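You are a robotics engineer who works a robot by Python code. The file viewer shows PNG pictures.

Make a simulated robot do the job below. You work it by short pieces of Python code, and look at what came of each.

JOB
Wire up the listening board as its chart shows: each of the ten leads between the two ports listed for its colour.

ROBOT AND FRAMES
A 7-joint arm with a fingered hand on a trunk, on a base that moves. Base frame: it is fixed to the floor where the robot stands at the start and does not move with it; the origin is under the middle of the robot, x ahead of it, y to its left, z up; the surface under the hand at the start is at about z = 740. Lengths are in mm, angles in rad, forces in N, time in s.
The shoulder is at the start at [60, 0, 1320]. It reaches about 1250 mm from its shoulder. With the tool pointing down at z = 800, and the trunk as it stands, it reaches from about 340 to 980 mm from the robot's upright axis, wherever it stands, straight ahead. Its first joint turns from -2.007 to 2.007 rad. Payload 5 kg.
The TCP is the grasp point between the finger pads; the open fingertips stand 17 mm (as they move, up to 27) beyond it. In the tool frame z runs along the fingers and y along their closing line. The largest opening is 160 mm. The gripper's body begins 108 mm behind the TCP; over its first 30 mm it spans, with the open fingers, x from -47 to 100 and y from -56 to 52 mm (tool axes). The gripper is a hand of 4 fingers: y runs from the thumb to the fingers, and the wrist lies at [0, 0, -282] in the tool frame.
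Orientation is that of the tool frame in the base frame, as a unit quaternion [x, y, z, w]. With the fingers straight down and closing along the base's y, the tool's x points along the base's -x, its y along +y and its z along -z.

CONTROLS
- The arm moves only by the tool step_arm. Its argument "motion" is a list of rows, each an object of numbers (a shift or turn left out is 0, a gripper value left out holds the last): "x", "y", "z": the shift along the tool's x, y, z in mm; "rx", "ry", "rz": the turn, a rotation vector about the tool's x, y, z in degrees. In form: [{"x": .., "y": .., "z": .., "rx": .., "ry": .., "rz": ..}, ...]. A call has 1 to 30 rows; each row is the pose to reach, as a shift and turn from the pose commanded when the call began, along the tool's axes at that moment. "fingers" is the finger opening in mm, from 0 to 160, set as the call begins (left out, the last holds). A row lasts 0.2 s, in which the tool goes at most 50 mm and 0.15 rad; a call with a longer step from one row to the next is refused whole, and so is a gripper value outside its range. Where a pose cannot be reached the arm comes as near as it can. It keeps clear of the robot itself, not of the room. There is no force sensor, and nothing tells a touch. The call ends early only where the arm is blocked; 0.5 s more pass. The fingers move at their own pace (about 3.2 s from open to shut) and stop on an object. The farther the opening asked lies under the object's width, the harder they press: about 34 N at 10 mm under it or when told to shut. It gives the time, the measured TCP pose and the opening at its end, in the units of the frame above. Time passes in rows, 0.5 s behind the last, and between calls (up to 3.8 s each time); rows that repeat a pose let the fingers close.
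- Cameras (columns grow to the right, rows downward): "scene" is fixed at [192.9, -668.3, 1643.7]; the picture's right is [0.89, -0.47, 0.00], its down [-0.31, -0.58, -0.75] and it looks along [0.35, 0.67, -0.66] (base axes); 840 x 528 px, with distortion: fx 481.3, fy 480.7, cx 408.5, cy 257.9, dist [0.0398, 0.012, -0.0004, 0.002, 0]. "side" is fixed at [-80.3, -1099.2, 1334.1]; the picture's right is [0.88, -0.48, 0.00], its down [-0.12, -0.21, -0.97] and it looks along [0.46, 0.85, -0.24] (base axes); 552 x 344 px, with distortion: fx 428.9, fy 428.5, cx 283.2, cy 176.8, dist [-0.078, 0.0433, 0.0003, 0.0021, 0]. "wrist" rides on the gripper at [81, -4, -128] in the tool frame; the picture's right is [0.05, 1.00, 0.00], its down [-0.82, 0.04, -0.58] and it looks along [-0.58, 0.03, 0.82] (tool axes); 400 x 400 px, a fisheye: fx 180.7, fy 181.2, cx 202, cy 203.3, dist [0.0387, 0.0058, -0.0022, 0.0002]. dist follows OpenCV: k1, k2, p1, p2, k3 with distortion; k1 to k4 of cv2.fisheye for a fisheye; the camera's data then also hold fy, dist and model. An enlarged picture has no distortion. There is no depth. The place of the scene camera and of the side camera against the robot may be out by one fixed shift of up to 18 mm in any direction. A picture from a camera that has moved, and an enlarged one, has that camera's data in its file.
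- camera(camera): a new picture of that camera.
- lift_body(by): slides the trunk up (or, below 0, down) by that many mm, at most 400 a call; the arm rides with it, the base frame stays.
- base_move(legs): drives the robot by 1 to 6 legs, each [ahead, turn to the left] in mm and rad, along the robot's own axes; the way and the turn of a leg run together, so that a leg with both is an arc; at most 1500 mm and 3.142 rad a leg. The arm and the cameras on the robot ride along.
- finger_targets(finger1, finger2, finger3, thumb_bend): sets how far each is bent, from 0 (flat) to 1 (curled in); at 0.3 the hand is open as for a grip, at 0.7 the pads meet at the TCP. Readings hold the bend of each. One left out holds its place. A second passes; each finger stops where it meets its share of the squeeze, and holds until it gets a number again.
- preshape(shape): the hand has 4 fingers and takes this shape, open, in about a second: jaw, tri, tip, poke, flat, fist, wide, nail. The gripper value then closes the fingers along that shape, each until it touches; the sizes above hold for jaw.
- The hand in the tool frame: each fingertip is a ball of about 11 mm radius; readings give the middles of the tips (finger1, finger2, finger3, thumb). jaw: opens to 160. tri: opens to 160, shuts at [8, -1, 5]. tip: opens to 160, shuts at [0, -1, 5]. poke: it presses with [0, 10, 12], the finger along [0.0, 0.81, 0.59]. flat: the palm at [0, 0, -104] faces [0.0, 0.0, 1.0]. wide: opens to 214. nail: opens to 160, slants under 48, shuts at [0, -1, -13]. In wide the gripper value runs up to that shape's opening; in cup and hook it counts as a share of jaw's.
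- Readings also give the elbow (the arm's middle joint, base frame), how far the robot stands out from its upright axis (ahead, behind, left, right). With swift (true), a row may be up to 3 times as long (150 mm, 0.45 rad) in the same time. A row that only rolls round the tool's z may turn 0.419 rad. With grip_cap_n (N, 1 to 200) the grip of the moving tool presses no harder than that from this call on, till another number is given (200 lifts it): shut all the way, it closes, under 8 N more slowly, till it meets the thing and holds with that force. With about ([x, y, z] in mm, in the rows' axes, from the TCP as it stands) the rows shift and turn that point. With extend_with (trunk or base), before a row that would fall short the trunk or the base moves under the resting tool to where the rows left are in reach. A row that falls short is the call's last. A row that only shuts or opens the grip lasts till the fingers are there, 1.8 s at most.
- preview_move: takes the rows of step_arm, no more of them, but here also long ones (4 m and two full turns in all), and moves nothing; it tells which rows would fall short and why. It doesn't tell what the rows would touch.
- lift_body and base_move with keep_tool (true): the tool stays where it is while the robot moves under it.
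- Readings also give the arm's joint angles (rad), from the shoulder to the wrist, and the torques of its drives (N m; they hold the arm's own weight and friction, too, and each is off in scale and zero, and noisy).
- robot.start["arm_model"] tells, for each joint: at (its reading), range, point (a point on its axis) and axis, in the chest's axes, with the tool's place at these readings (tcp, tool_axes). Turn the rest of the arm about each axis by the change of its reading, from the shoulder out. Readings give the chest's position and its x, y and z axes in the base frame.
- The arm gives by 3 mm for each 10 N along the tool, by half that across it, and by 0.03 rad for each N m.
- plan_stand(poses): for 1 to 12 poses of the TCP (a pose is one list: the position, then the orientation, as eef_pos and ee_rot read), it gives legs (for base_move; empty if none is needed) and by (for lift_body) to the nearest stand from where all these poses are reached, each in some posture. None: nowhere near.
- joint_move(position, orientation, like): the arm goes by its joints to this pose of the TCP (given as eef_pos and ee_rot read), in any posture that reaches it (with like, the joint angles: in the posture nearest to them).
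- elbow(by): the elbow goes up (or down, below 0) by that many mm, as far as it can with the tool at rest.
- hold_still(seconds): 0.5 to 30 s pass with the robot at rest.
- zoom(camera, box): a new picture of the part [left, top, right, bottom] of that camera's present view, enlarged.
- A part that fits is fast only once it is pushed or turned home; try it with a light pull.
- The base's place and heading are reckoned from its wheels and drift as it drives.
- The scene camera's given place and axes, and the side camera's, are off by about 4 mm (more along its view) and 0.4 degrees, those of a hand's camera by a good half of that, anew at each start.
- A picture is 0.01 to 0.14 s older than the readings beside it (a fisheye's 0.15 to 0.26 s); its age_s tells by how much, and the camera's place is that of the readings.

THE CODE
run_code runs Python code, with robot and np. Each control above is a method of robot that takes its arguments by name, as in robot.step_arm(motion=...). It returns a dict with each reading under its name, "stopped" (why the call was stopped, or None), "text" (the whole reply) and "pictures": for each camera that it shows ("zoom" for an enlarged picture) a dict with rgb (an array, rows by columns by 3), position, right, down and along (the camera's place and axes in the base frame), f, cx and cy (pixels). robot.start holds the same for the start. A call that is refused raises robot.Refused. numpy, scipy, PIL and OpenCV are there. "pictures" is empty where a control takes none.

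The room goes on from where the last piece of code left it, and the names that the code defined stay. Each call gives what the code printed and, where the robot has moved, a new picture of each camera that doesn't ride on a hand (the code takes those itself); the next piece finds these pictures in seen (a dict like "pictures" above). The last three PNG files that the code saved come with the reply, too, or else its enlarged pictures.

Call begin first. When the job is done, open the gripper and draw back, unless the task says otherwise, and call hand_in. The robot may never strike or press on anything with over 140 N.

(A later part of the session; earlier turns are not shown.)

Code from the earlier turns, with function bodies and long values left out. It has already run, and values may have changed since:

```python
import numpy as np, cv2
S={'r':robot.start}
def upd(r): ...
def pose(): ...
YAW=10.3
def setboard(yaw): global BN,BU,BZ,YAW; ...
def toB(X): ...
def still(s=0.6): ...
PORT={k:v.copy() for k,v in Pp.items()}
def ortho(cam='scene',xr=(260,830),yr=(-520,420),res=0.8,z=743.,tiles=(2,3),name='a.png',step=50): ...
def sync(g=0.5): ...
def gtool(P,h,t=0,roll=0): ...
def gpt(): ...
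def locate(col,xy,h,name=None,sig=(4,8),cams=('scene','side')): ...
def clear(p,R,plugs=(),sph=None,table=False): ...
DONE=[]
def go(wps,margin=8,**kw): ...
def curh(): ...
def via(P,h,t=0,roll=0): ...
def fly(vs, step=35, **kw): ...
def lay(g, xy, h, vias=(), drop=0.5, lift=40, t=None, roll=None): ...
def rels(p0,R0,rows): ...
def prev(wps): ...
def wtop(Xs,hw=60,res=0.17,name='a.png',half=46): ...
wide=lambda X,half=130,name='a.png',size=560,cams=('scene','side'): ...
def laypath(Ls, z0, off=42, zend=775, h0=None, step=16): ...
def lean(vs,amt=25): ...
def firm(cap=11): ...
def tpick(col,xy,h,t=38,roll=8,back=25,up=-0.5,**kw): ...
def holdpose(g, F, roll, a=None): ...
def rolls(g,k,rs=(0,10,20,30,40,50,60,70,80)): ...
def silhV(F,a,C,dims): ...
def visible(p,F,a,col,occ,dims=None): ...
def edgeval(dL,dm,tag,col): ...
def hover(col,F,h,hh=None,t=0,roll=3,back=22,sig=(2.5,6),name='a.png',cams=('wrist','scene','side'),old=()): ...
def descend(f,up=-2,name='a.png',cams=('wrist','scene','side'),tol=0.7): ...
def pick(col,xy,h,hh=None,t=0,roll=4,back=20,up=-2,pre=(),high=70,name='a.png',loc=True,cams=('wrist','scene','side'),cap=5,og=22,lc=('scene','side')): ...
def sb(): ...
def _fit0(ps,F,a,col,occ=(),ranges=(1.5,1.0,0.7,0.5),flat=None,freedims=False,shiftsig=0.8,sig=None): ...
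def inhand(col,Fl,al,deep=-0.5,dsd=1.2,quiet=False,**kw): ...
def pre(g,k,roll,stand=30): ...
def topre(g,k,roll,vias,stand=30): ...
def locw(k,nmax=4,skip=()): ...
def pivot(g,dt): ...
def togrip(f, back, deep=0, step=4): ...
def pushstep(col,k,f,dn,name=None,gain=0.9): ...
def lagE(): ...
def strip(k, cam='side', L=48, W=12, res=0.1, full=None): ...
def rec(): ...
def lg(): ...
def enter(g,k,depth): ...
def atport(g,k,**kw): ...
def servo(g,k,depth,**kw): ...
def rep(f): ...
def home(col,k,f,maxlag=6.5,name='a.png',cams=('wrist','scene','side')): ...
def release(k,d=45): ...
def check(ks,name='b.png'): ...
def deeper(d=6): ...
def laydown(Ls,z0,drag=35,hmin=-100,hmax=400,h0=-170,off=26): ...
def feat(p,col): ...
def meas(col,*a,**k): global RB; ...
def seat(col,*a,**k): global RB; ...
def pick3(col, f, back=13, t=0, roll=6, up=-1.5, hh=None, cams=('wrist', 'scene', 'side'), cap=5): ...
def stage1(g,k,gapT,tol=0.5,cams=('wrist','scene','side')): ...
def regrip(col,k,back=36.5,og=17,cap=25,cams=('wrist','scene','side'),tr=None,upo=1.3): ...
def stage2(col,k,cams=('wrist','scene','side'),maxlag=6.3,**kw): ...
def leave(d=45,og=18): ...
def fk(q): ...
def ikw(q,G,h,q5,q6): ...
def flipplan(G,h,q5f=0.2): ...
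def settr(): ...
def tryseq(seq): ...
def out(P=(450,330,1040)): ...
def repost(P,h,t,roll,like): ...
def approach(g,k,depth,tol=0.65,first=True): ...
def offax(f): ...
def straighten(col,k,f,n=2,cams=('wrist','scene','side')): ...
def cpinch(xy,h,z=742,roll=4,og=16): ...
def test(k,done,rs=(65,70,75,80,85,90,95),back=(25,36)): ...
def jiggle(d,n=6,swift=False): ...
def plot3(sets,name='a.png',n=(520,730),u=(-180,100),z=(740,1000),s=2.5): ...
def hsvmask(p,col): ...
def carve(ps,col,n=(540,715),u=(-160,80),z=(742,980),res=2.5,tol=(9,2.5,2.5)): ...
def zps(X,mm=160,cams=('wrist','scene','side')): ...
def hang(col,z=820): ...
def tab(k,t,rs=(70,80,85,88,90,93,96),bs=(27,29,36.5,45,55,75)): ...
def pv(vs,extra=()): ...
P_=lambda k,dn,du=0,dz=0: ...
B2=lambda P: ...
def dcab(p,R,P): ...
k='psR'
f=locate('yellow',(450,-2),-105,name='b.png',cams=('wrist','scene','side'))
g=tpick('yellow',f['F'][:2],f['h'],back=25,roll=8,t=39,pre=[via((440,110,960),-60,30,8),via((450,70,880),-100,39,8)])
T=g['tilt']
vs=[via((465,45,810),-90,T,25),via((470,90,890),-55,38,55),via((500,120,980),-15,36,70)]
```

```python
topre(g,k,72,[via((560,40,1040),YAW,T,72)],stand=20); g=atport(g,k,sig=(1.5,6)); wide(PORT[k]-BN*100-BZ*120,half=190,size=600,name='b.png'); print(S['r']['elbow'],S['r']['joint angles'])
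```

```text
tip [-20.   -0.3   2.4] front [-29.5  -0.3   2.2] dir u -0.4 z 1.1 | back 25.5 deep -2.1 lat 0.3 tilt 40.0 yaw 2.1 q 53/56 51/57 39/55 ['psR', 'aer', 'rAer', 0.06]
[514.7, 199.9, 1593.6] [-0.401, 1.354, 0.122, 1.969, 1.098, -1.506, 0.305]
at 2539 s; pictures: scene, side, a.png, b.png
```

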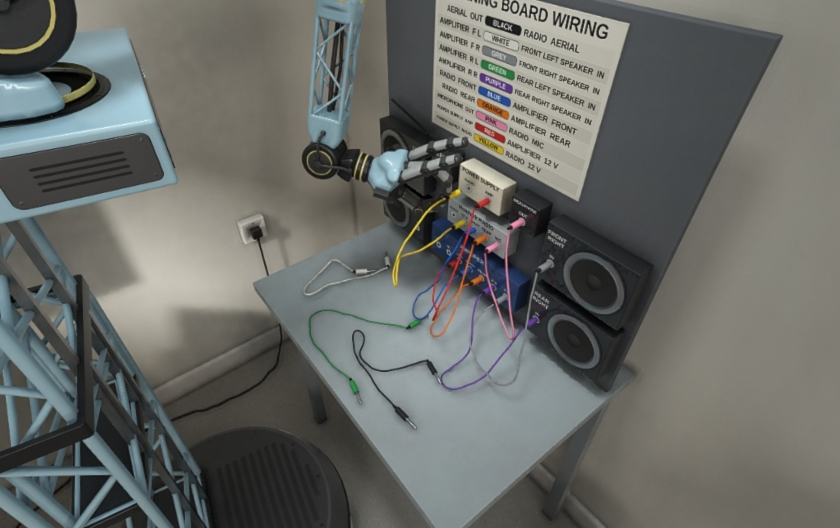

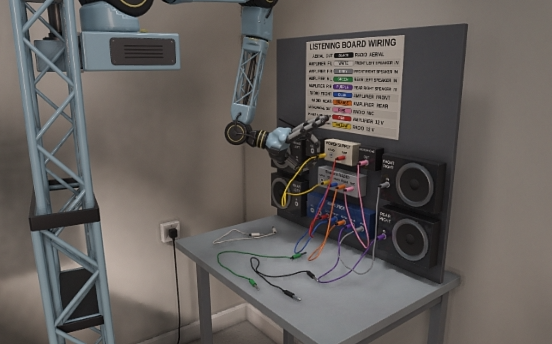

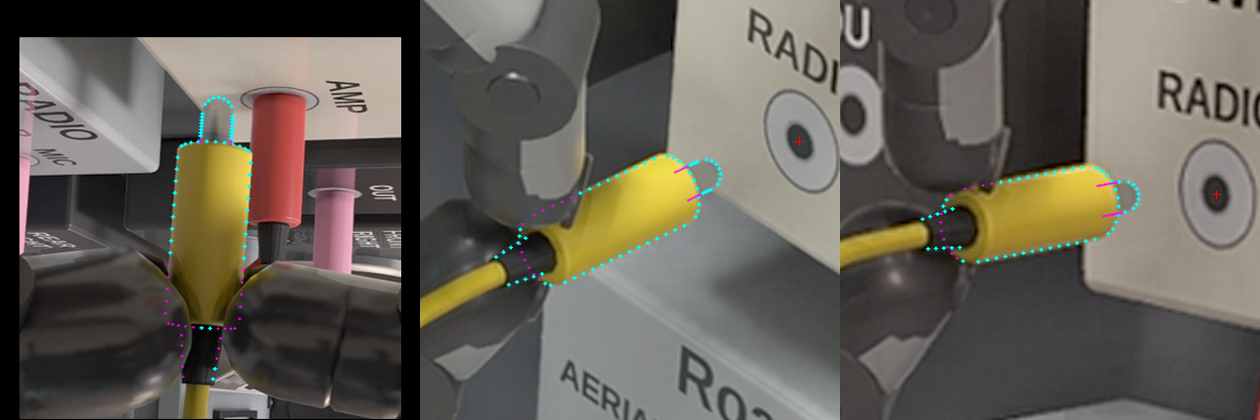

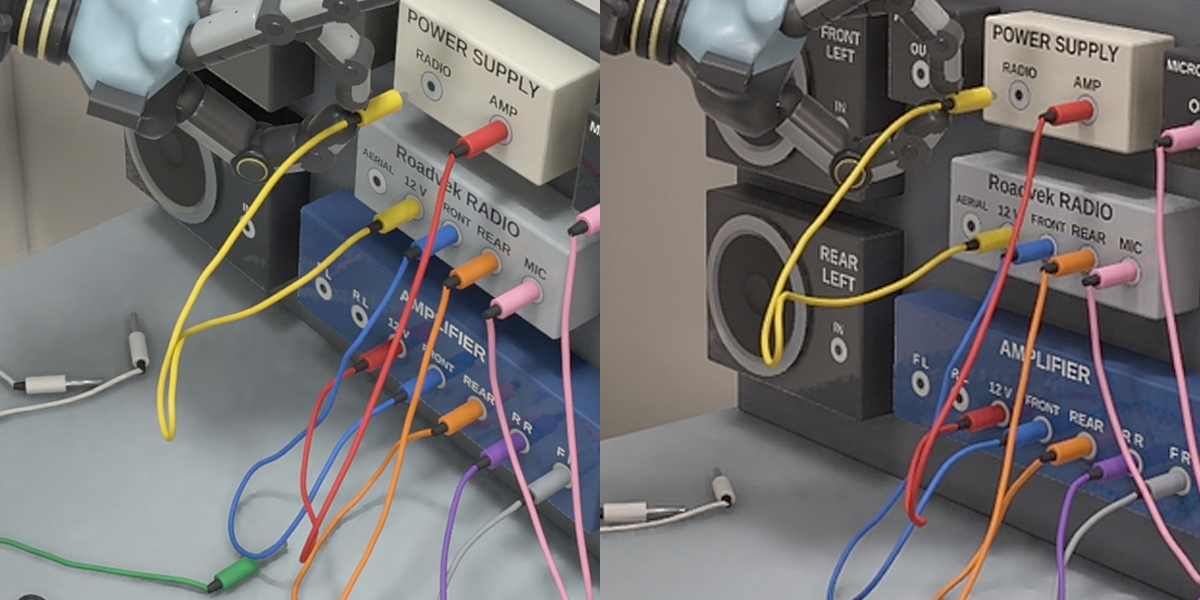

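```python
f=stage1(g,k,2.5); rep(f)
assert -5<f['Fb'][0]
f=stage2('yellow',k); print(clear(*f['hand'],DONE))
```

```text
tip [-2.   0.3  0.2] front [-11.5   0.2   0.1] dir u 0.6 z 0.6 | back 25.4 deep -1.7 lat 0.3 tilt 39.4 yaw 2.1 q 50/55 44/50 35/48 ['aer', 'rAer', 0.01]
tip [1.6 0.2 0.1] front [-7.9 -0.  -0. ] dir u 1.3 z 1.2 | back 25.4 deep -2.1 lat 0.1 tilt 38.7 yaw 2.4 q 44/47 32/44 32/41 ['aer', 'rAer', 0.02]
lag [-2.8 -0.7 -0.2]
tip [3.2 0.  0.3] front [-6.3 -0.4 -0. ] dir u 2.2 z 1.7 | back 25.4 deep -2.3 lat 0.1 tilt 37.7 yaw 2.6 q 38/44 32/41 29/42 ['aer', 'rAer', 0.01]
seat: gap0 6.5 front [-6.2 -0.2 -0.3] dir 3.1 1.8 42/42 31/41 33/41 grip [-31.7   0.6  -0.6]
seat: gap0 4.5 front [-4.4  0.2 -0.3] dir 2.2 1.3 34/35 28/40 32/40 grip [-29.5   0.   -0.6]
   back 25.1 lag [-3.9 -0.3 -0.5] dT [ 0.6 -5.8 -2.5 -5.2 -1.7 -0.8 -0. ]
   back 25.1 lag [-3.9 -0.3 -0.5] dT [ 0.6 -5.8 -2.5 -5.2 -1.7 -0.8 -0. ]
seat: gap0 4.8 front [-4.5 -0.2 -0.1] dir 2.7 0.6 55/61 37/49 33/53 grip [-29.4   0.8   0.6]
seat: gap0 4.5 front [-4.4 -0.1 -0.2] dir 1.4 0.6 49/59 31/47 44/54 grip [-40.5  -0.7  -0.6]
seat: gap0 4.2 front [-4.2  0.2 -0.4] dir 2.5 2.4 37/46 37/46 34/45 grip [-40.8  -0.4  -0.6]
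   back 36.6 lag [-0.3  0.2 -0. ] dT [ 0.  -1.  -0.2 -0.1 -0.1 -0.2 -0.2]
seat: gap0 4.2 front [-4.2  0.4 -0.3] dir 2.1 0.6 40/41 36/46 33/45 grip [-40.7  -0.3   0.4]
seat: gap0 4.2 front [-4.3  0.5 -0.3] dir 0.8 0.6 31/41 38/45 33/46 grip [-41.2   1.4   0.8]
seat: gap0 4.5 front [-4.4  0.3 -0.2] dir 0.5 1.4 30/42 35/45 34/46 grip [-41.3   1.5   0.6]
   back 36.8 lag [-1.9 -0.3 -1.2] dT [-0.1 -2.5 -0.9 -2.5 -1.2 -0.6 -0.2]
seat: gap0 3.8 front [-3.8  0.5 -0.1] dir -0.1 0.1 36/39 38/46 34/45 grip [-40.2   1.3   1. ]
   back 36.4 lag [-3.3  0.1 -0.9] dT [ 0.4 -5.5 -1.2 -4.5 -2.1 -1.1 -0.2]
seat: gap0 2.8 front [-3.   0.7 -0.2] dir 0.9 -0.7 39/39 37/45 32/48 grip [-39.6   1.4   1.4]
   back 36.6 lag [-5.9  0.3 -0.6] dT [ 0.7 -6.7 -1.6 -4.6 -2.3 -1.2 -0.2]
seat: gap0 1.0 front [ 1.2  0.6 -0.2] dir 0.5 0.4 26/26 27/32 19/32 grip [-36.8   0.3   0.3]
   back 38.0 lag [-4.   0.6 -1.1] dT [ 0.2 -5.3 -0.7 -4.5 -2.4 -1.  -0.3]
seat: gap0 1.0 front [ 1.1  0.4 -0.1] dir 0.5 0.7 24/26 29/31 21/31 grip [-36.7   0.2   0.4]
   back 37.9 lag [-6.1  0.6 -1.2] dT [-0.6 -8.1 -0.  -7.  -3.3 -1.  -0.2]
seat: gap0 1.0 front [ 1.2  0.5 -0.2] dir 0.5 0.2 25/26 30/31 19/31 grip [-36.8   0.2   0.5]
   back 37.9 lag [-8.2  0.5 -1. ] dT [ -0.5 -10.5  -2.1  -9.1  -4.   -1.7  -0.2]
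(np.float64(32.158087860537876), 'thumb')
at 2567 s; pictures: scene, side, a.png, b.png
```

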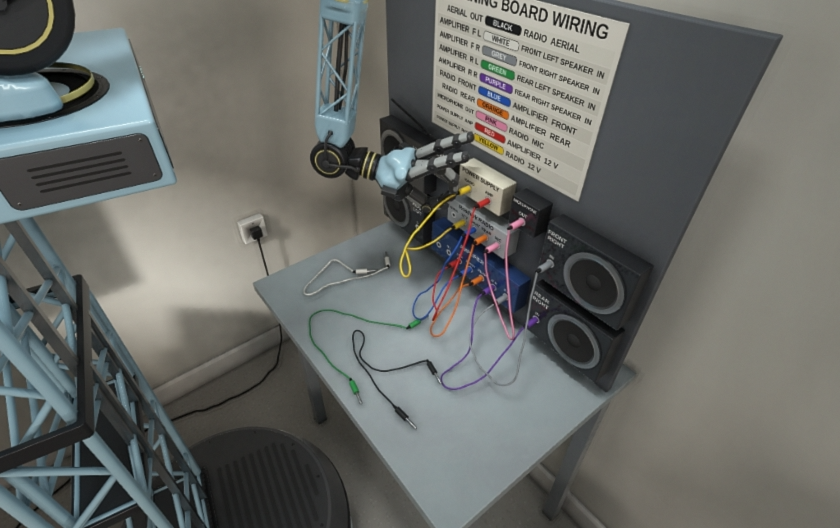

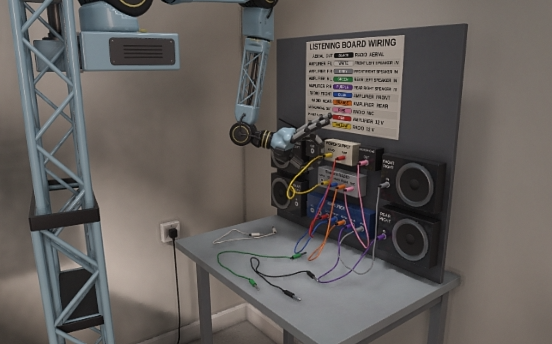

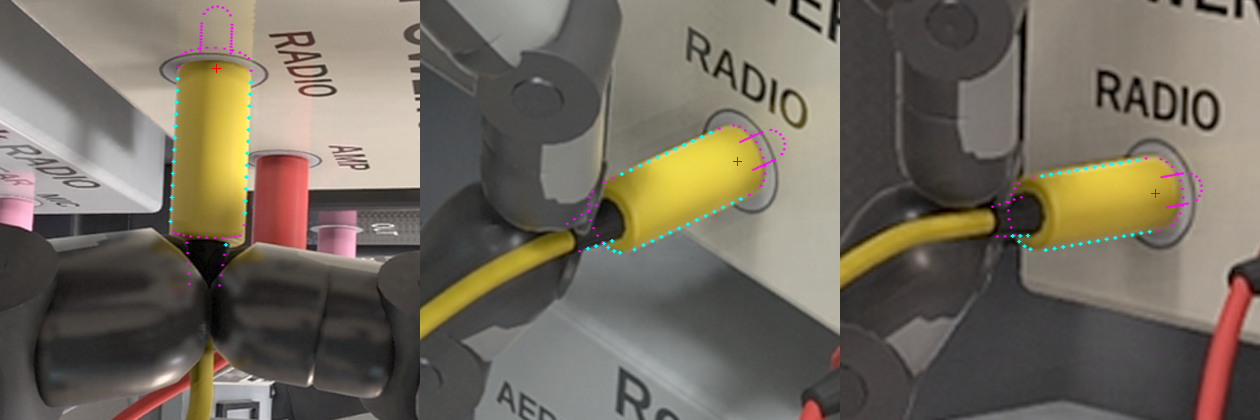

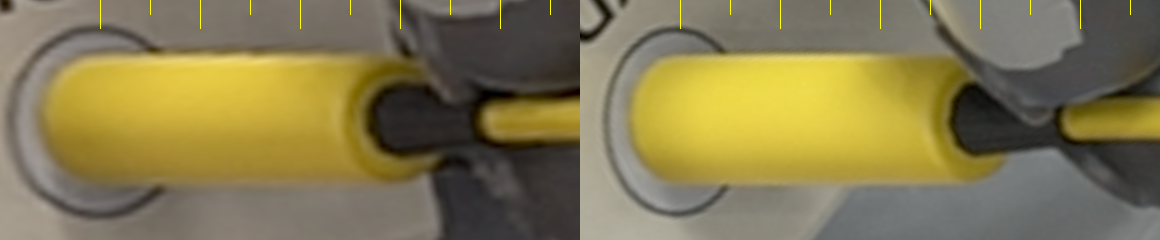

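```python
release(k); out((450,260,1040)); check(['psR','r12','psA','a12'],'b.png'); ortho(yr=(-450,470),name='a.png')
ps=zps((590,50,940),210)
Py=carve(ps,'yellow',n=(420,700),u=(-160,120),z=(800,1080),tol=(3,2,2)); Pr=carve(ps,'red',n=(480,680),u=(-200,60),z=(780,1080),tol=(3,2,2))
plot3([(Py,(200,170,0)),(Pr,(220,0,0))],n=(440,730),u=(-180,60),z=(780,1080),s=2,name='c.png')
```

```text
[523.9, 84.4, 1700.6] [-0.12, 1.154, 0.641, 2.204, 1.332, -0.836, 0.665]
at 2579 s; pictures: scene, side, b.png, a.png, c.png
```

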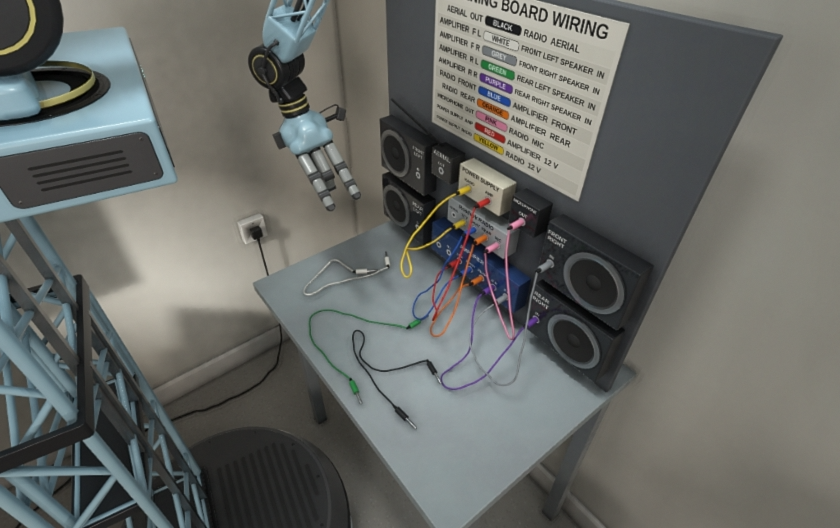

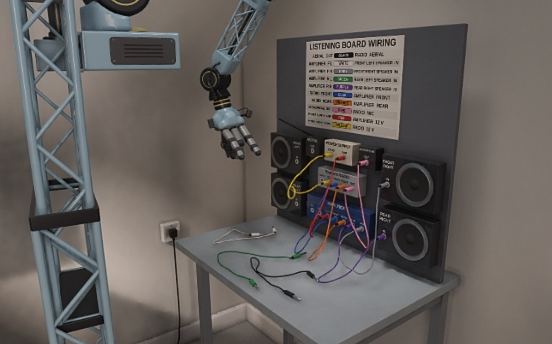

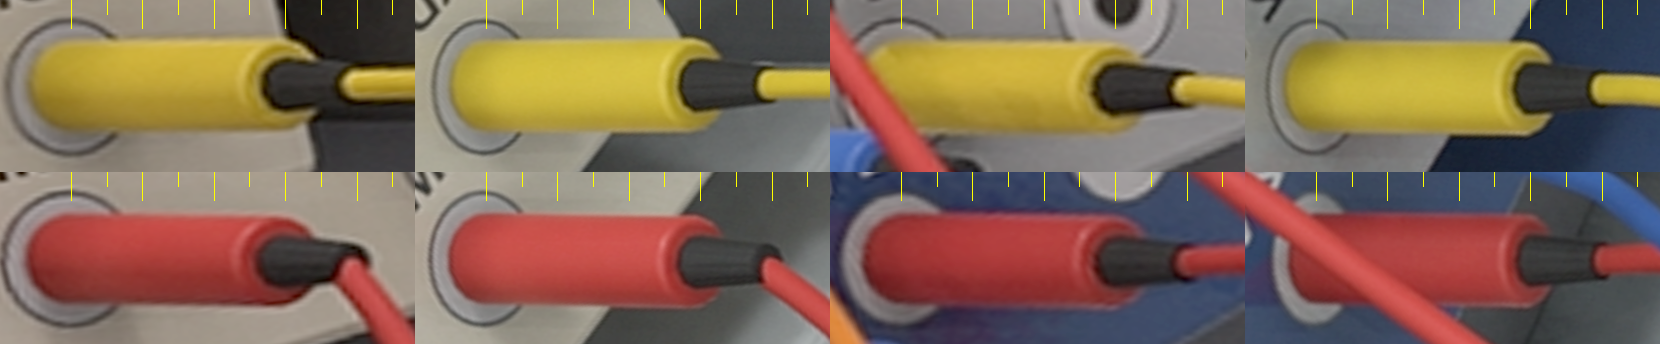

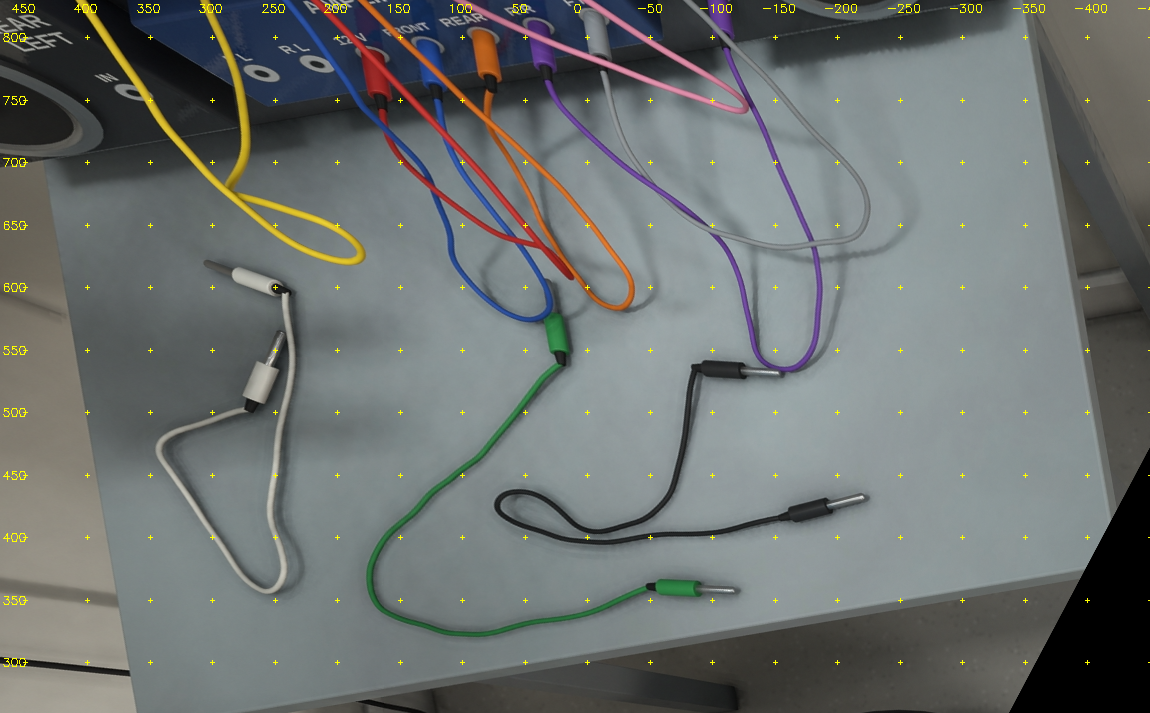

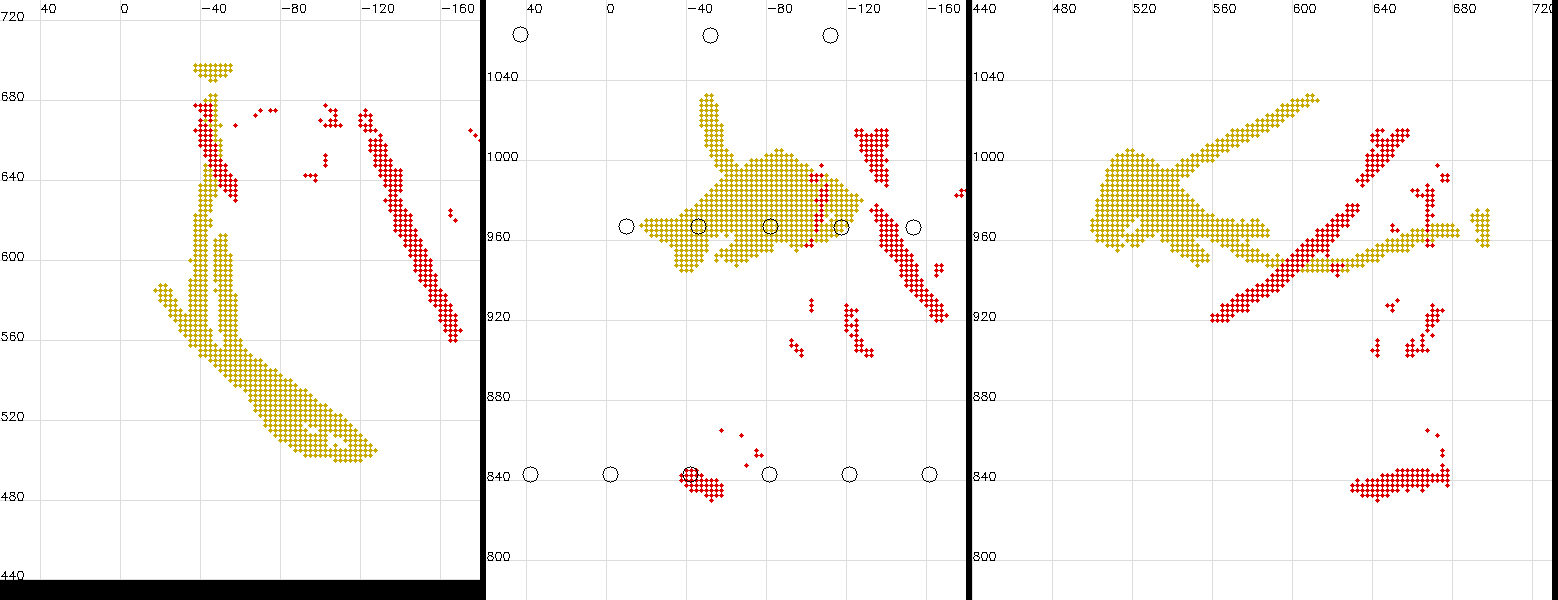

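```python
fly([via((440,130,1000),0,25,10)],step=30); still(); sync(1)
f=locate('green',(578,27),8,name='b.png',cams=('wrist','scene','side')); print(f['F'],f['h'],f['q'])
ps=zps((590,30,800),150)
Pb=carve(ps,'blue',n=(520,675),z=(742,880),tol=(2.5,2,2)); Pr2=carve(ps,'red',n=(480,680),u=(-200,60),z=(760,930),tol=(2.5,2,2)); Po=carve(ps,'orange',n=(520,690),u=(-200,60),z=(742,880),tol=(2.5,2,2))
plot3([(Pb,(0,60,255)),(Pr2,(220,0,0)),(Po,(255,130,0)),(toB(np.array([f['F']-f['a']*s for s in range(-30,40,2)])),(0,150,0))],n=(480,730),u=(-180,60),z=(740,940),s=2.3)
G=f['F']-f['a']*25
for t,r in ((39,8),(45,10)):
    p,R=gtool(G,f['h'],t,r); print(t,'%.0f %s'%clear(p,R,DONE),'| blue',dcab(p,R,Pb),'| red',dcab(p,R,Pr2),'| or',dcab(p,R,Po),'| yel',dcab(p,R,Py))
```

```text
[576.5  25.4 746.1] 10.463913708752022 ['65/74', '61/76', '57/78']
39 105 f1 | blue 12 thumb | red 10 f1 | or 25 f2 | yel 38 cam
45 106 f1 | blue 13 thumb | red 13 f1 | or 26 f2 | yel 49 cam
at 2581 s; pictures: scene, side, b.png, a.png
```

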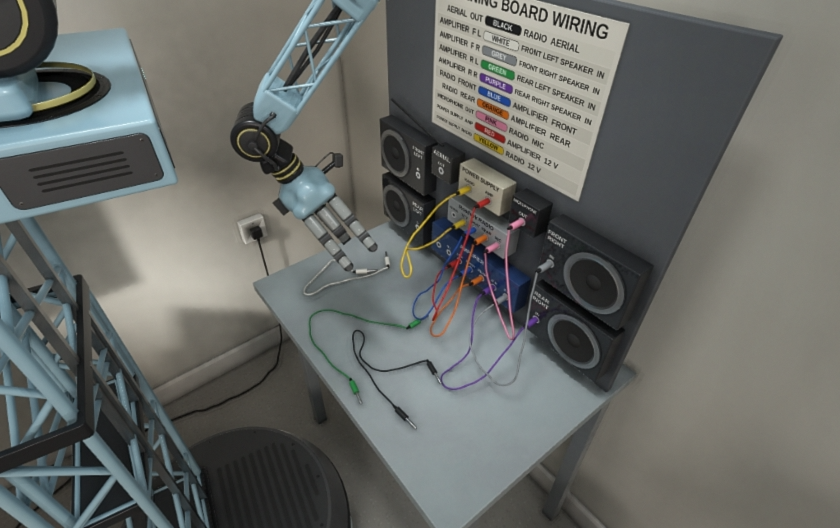

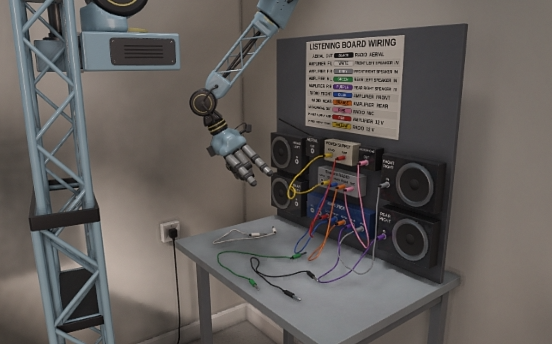

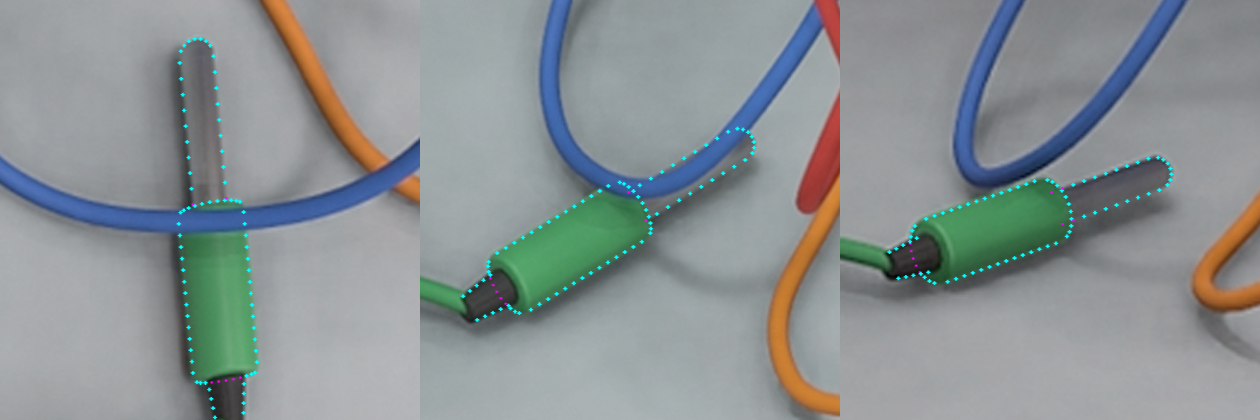

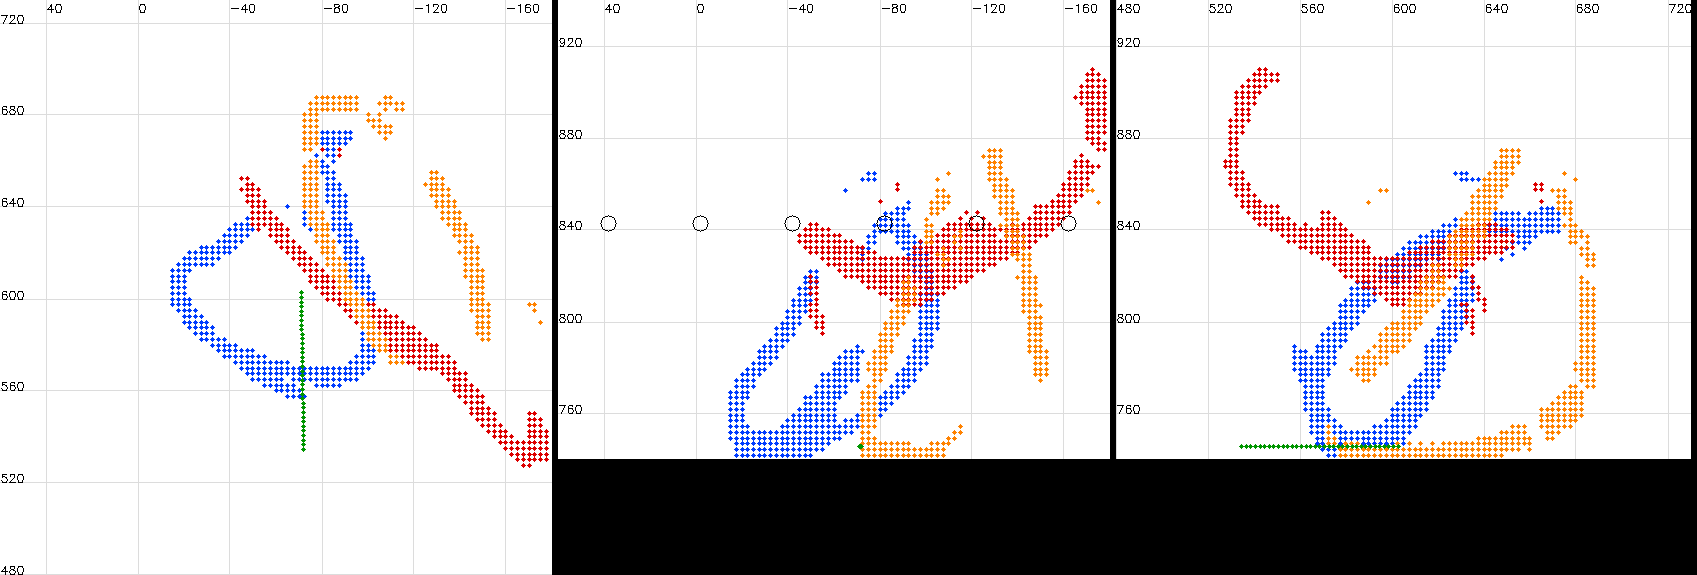

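```python
cz=S['r']['chest position'][2]; print(cz)
r=upd(robot.lift_body(by=float(1440-cz),keep_tool=True)); S['cmd']=pose(); still(); sync(1)
k='aRL'
g=tpick('green',f['F'][:2],f['h'],back=25,roll=10,t=39,high=35,pre=[via((440,60,880),8,39,10),via((490,15,800),10,39,10)]); print(g['txt'],S['r']['joint angles'],S['r']['elbow'])
T=g['tilt']; tab(k,T,rs=(80,85,88,90,93))
```

```text
1528.7
green F [576.5  25.5 746.1] h 10.5 e 0.0 q ['56/77', '60/78'] sh [] sd [0.2 0.2 0.1 0.3 0.2]
green F [576.5  25.4 746.1] h 10.3 e 0.0 q ['58/67', '54/77', '62/78'] sh [0.5 0.7 0. ] sd [0.2 0.2 0.1 0.2 0.1]
descend  [-1.1 -0.5 -0.4] 59/68 [-0.5 -0.6  2.3] 63/70
t 2595.5 [0.09, 0.74, 0.09, 0.59] [[116, -6], [11, -10], [117, -9], [-16, -12]]
inhand: back 25.3 deep -0.2 lat -0.7 tilt 39.1 yaw 0.8 q 42/52 8/11 17/17 F [576.7  24.4 757.6]
t 2598.6 [0.04, 0.74, 0.01, 0.59] [[122, -12], [11, -11], [126, -16], [-16, -12]]
inhand: back 25.4 deep -0.3 lat -0.8 tilt 39.0 yaw 1.3 q 41/53 10/11 17/17 F [576.8  24.2 757.5]
back 25.4 deep -0.3 lat -0.8 tilt 39.0 yaw 1.3 q 41/53 10/11 17/17 [0.061, 1.567, 0.094, 2.087, 0.059, -1.208, 1.19] [558.0, -26.1, 1396.4]
80 ['2 f1', '3 f3', '8 f3', '15 f3', '24 f3', '37 thumb']
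85 ['3 f1', '5 f1', '12 f1', '21 f1', '29 f3', '33 thumb']
88 ['7 f1', '8 f1', '15 f1', '22 f1', '30 thumb', '30 thumb']
90 ['10 f1', '12 f1', '17 f1', '24 f1', '26 wrist', '26 wrist']
93 ['14 wrist', '14 wrist', '14 wrist', '14 wrist', '14 wrist', '14 wrist']
at 2599 s; pictures: scene, side, a.png
```

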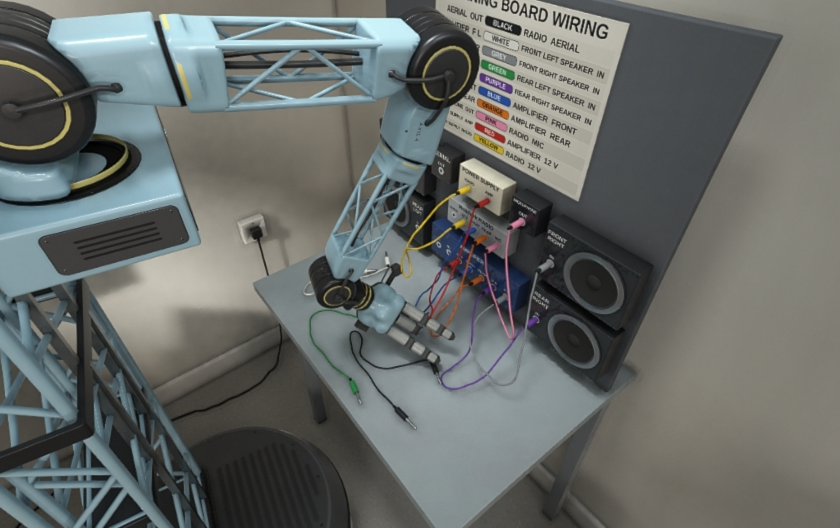

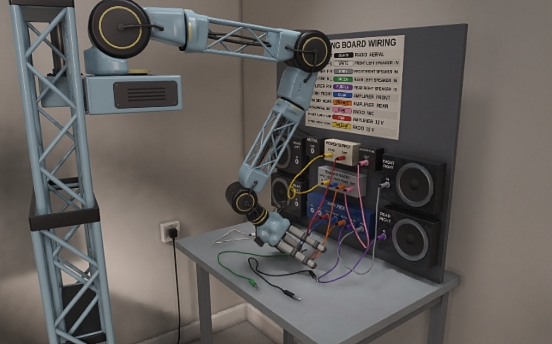

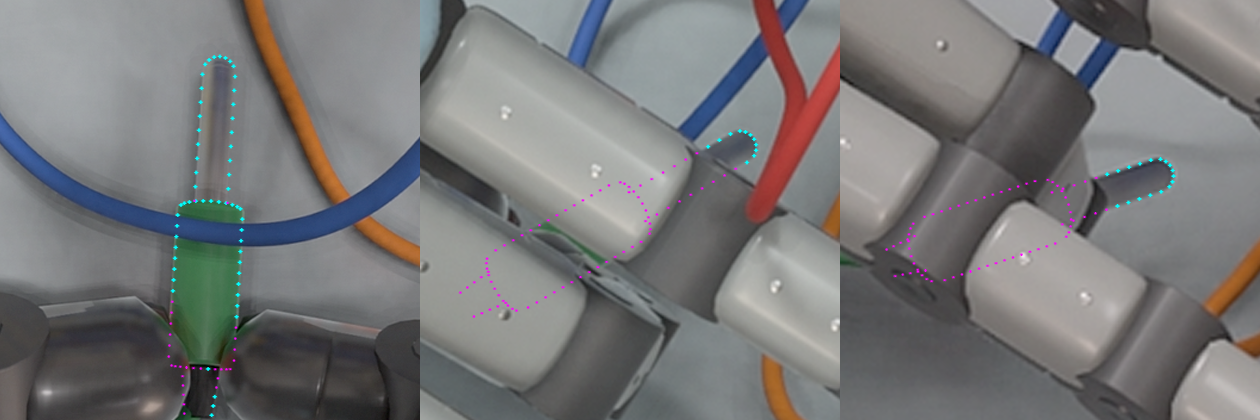

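```python
P=gpt(); fly([via(P+[-55,-8,0],10,T,10)],step=8)
vs=[via((490,70,795),10,38,28),via((520,150,860),YAW,36,68),via((575,165,860),YAW,T,88)]
p,R=pre(g,k,89,16); print(pv(vs,[(p+BU*25,R),(p,R),pre(g,k,89,-28)]))
fly(vs,step=16); go([(p+BU*25,R),(p,R)],step=10); S['tr']=(T,89); S['h']=YAW; still(); sync(1)
g=atport(g,k,sig=(1.5,6)); wide(PORT[k]-BN*150-BZ*30,half=210,size=600,name='b.png'); print(S['r']['elbow'],S['r']['joint angles'])
```

```text
every row is in reach
tip [-16.2  -2.6   0.1] front [-45.9  -2.8   0.7] dir u 0.3 z -1.1 | back 26.0 deep -1.7 lat -0.5 tilt 38.7 yaw 0.6 q 48/57 44/62 41/61 ['aRL', 'aFL', 'rAer', 0.02]
[463.3, 269.0, 1318.2] [-0.576, 1.737, 0.082, 1.529, 1.292, -1.651, 0.084]
at 2608 s; pictures: scene, side, a.png, b.png
```

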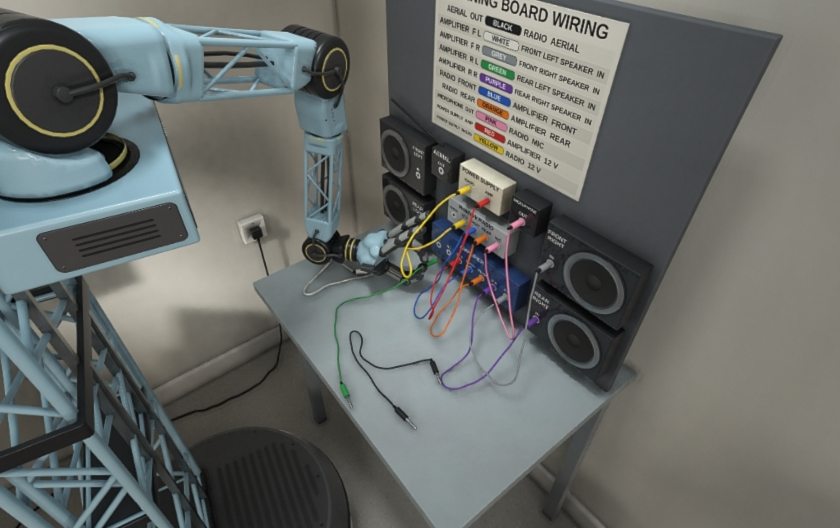

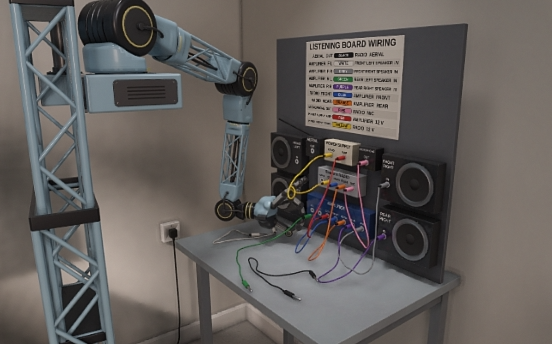

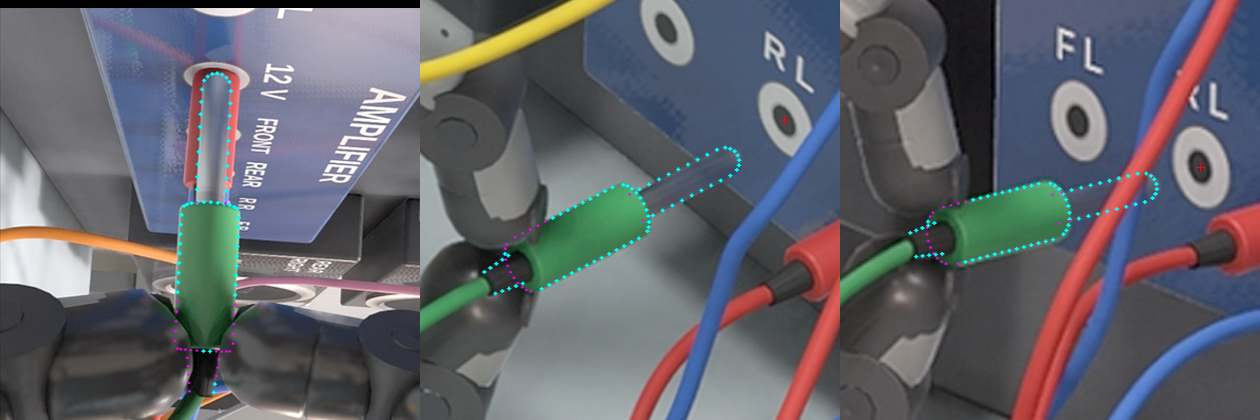

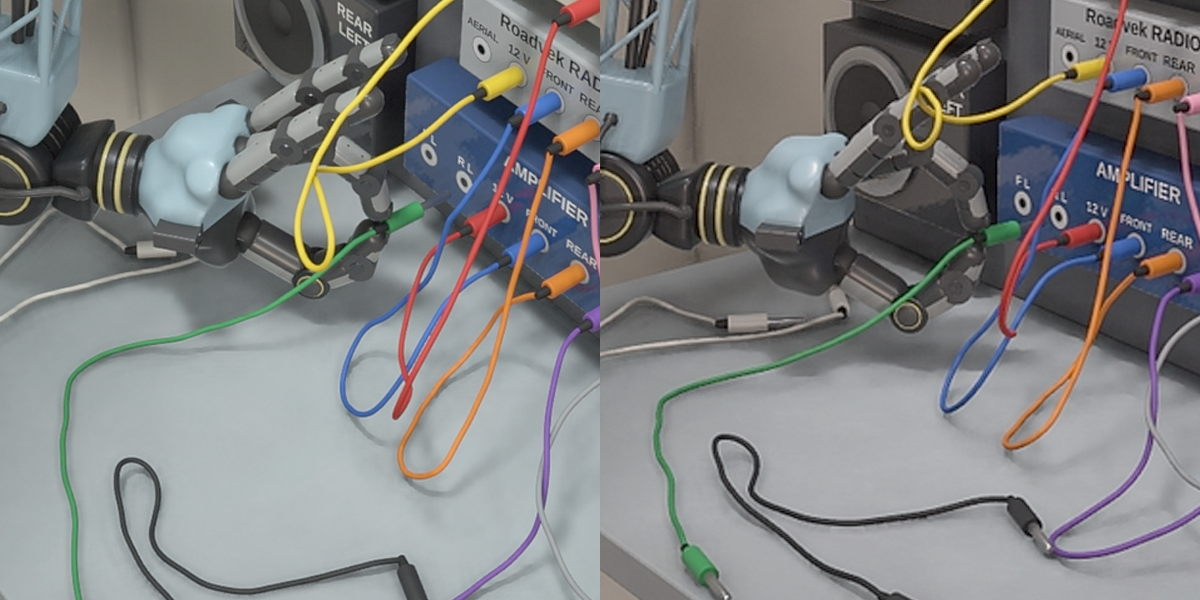

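```python
f=stage1(g,k,12); rep(f); print(clear(*f['hand'],DONE)); wide((345,-70,745),half=80,size=450,name='b.png')
```

```text
tip [-2.8 -1.2  1. ] front [-32.5  -1.4   1. ] dir u 0.4 z -0.1 | back 26.0 deep -1.7 lat -0.4 tilt 38.6 yaw 0.5 q 45/56 38/60 30/58 ['aFL', 'rAer', 0.01]
tip [-2.5 -1.9  0. ] front [-32.2  -1.5  -0.2] dir u -0.9 z 0.4 | back 26.2 deep -1.3 lat -0.6 tilt 39.4 yaw 0.6 q 40/59 50/62 33/57 ['aFL', 'rAer', 0.02]
tip [-2.  -0.6 -0.1] front [-31.7  -0.4  -0.3] dir u -0.4 z 0.4 | back 26.0 deep -1.5 lat -0.5 tilt 38.9 yaw 0.6 q 48/56 42/60 35/56 ['aFL', 'rAer', 0.0]
tip [ 1.  -0.1  0.3] front [-28.7   0.    0.1] dir u -0.2 z 0.5 | back 25.8 deep -1.3 lat -0.6 tilt 38.7 yaw 0.6 q 40/51 35/50 21/45 ['aFL', 'rAer', 0.02]
lag [-1.8  2.5  0.3]
tip [ 9.2  0.6 -0.2] front [-20.5   1.    0.1] dir u -0.8 z -0.5 | back 26.0 deep -1.8 lat -0.6 tilt 39.3 yaw -0.3 q 36/44 35/49 23/40 ['aFL', 'rAer', 0.02]
seat: gap0 20.0 front [-20.1   1.    0.3] dir -0.3 0.0 34/45 42/53 20/38 grip [-46.4   4.3   1.2]
seat: gap0 18.2 front [-18.    0.8   0.6] dir -1.1 -0.6 35/42 44/49 30/41 grip [-44.    3.    1.7]
   back 26.0 lag [-2.2  1.4  0.9] dT [ 1.2 -2.6  0.1 -1.6 -0.8 -0.3  0.2]
seat: gap0 15.2 front [-15.2   0.8   0.5] dir -0.9 -0.3 35/38 39/46 29/38 grip [-41.2   3.2   1.4]
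   back 26.0 lag [-2.   1.9  1. ] dT [ 0.8 -2.9 -1.  -2.3 -1.1 -0.   0.1]
seat: gap0 12.0 front [-11.9   0.7   0.1] dir -0.3 -0.0 29/37 37/44 30/37 grip [-38.1   3.3   0.8]
   back 26.1 lag [-2.5  1.7  1. ] dT [ 0.3 -4.3 -1.1 -2.5 -1.4 -0.   0.1]
   back 26.1 lag [-2.5  1.7  1. ] dT [ 0.3 -4.3 -1.1 -2.5 -1.4 -0.   0.1]
(np.float64(18.21002265914204), 'f1')
at 2622 s; pictures: scene, side, a.png, b.png
```

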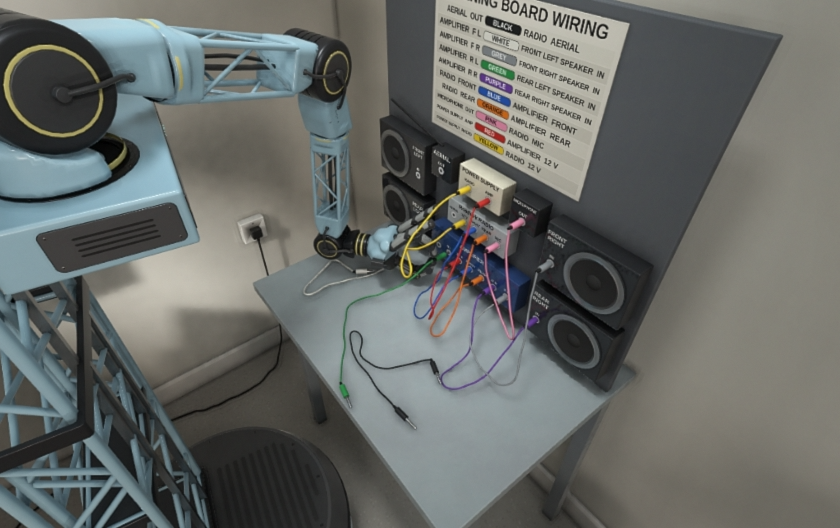

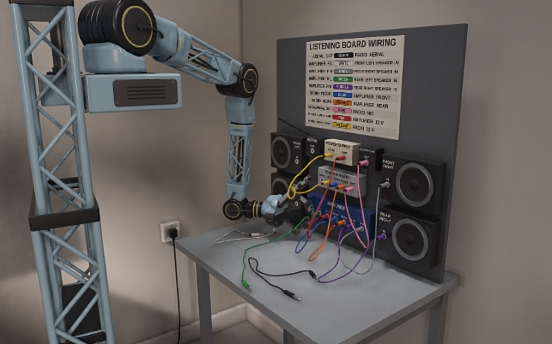

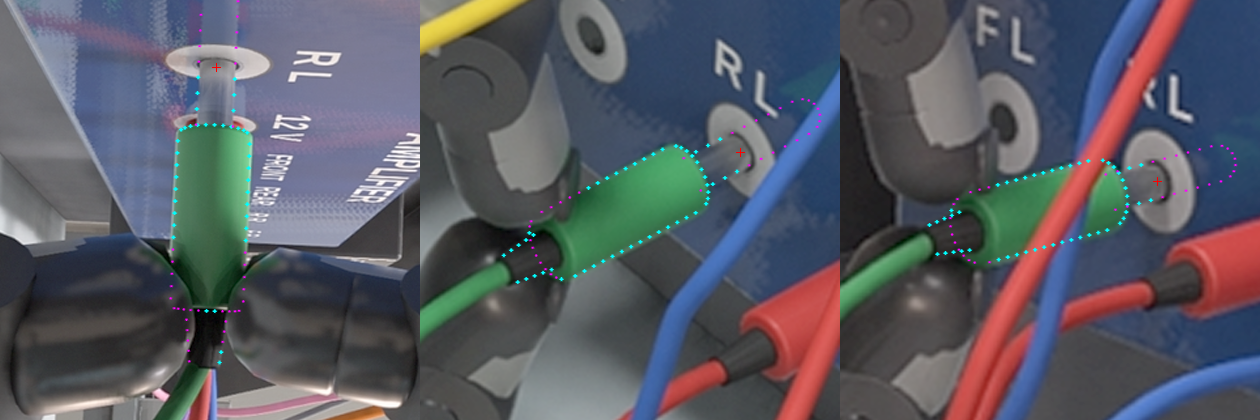

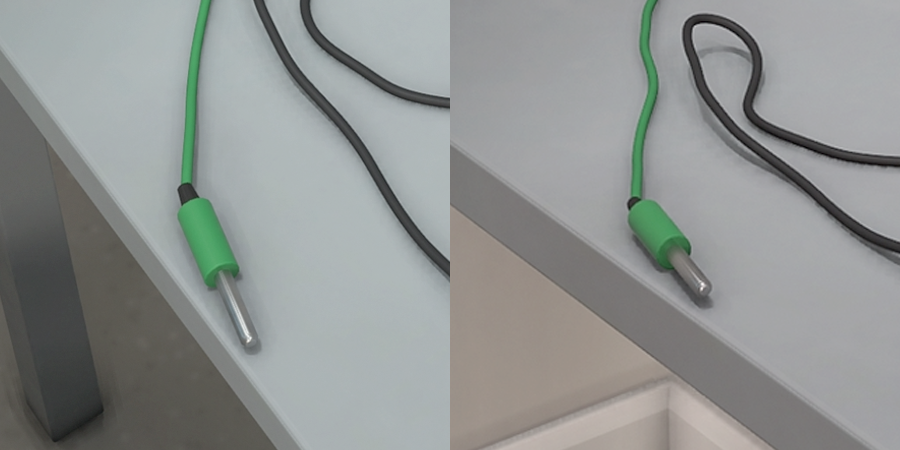

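```python
f=stage2('green',k); print(clear(*f['hand'],DONE))
```

```text
seat: gap0 11.8 front [-11.8   0.6   0.3] dir 0.1 0.1 46/64 46/57 35/49 grip [-37.7   2.5   1.2]
seat: gap0 12.5 front [-12.1   0.3   0.4] dir -0.4 -0.3 48/60 42/53 29/50 grip [-47.2  -1.6   0. ]
seat: gap0 11.5 front [-11.6   0.7   0. ] dir -0.3 -0.4 49/61 48/57 31/50 grip [-47.5  -0.2  -0.3]
seat: gap0 12.5 front [-12.   -0.    0.3] dir 1.8 0.0 46/52 40/52 22/43 grip [-49.1   1.1   0.2]
   back 37.1 lag [-2.5  0.7 -0.5] dT [-0.6 -1.7 -0.6  0.6 -0.5 -0.1 -0. ]
seat: gap0 10.8 front [-10.7   0.1  -0. ] dir 0.5 0.7 42/47 39/49 24/40 grip [-47.3   0.5  -0.3]
   back 36.6 lag [-3.6 -0.  -1.3] dT [-0.7 -4.2 -1.8 -2.9 -1.7 -0.1 -0. ]
seat: gap0 9.5 front [-9.3  0.2 -0.1] dir 0.8 0.9 31/47 35/50 24/41 grip [-46.3   1.6  -0.4]
   back 36.9 lag [-5.8  1.1 -0.4] dT [-0.3 -6.  -3.4 -4.4 -2.5 -0.1  0. ]
seat: gap0 4.2 front [-4.2  0.7 -0.2] dir 0.6 -0.1 33/45 37/45 23/38 grip [-41.    2.1  -0. ]
   back 36.9 lag [-5.2  1.2 -0.7] dT [-0.8 -4.8 -2.5 -3.  -2.1 -0.1 -0.1]
seat: gap0 1.5 front [-1.5  0.7 -0.1] dir 1.0 -0.2 36/41 36/46 24/35 grip [-38.1   1.2   0.2]
   back 36.6 lag [-3.8  0.9  0.5] dT [-0.1 -4.9 -2.1 -3.1 -1.9 -0.2 -0. ]
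seat: gap0 1.0 front [-0.3  1.  -0.4] dir 2.3 -0.0 36/40 23/35 17/26 grip [-38.2   1.3  -0.2]
   back 37.9 lag [-5.4  0.3  0. ] dT [-0.7 -5.  -2.6 -3.4 -2.   0.   0. ]
seat: gap0 1.0 front [ 0.7  1.  -0.4] dir 1.3 0.2 17/27 23/34 11/22 grip [-37.3   1.8  -0.3]
   back 38.0 lag [-5.6  1.1  0. ] dT [-0.3 -6.5 -3.2 -4.8 -2.7  0.   0. ]
seat: gap0 1.0 front [ 0.7  1.  -0.4] dir 1.3 0.4 15/26 23/33 11/24 grip [-37.    2.   -0.4]
   back 37.8 lag [-7.6  1.3 -0.1] dT [ 0.  -8.3 -1.9 -5.7 -3.4  0.5 -0.1]
(np.float64(17.6793963061706), 'f1')
at 2641 s; pictures: scene, side, a.png, b.png
```

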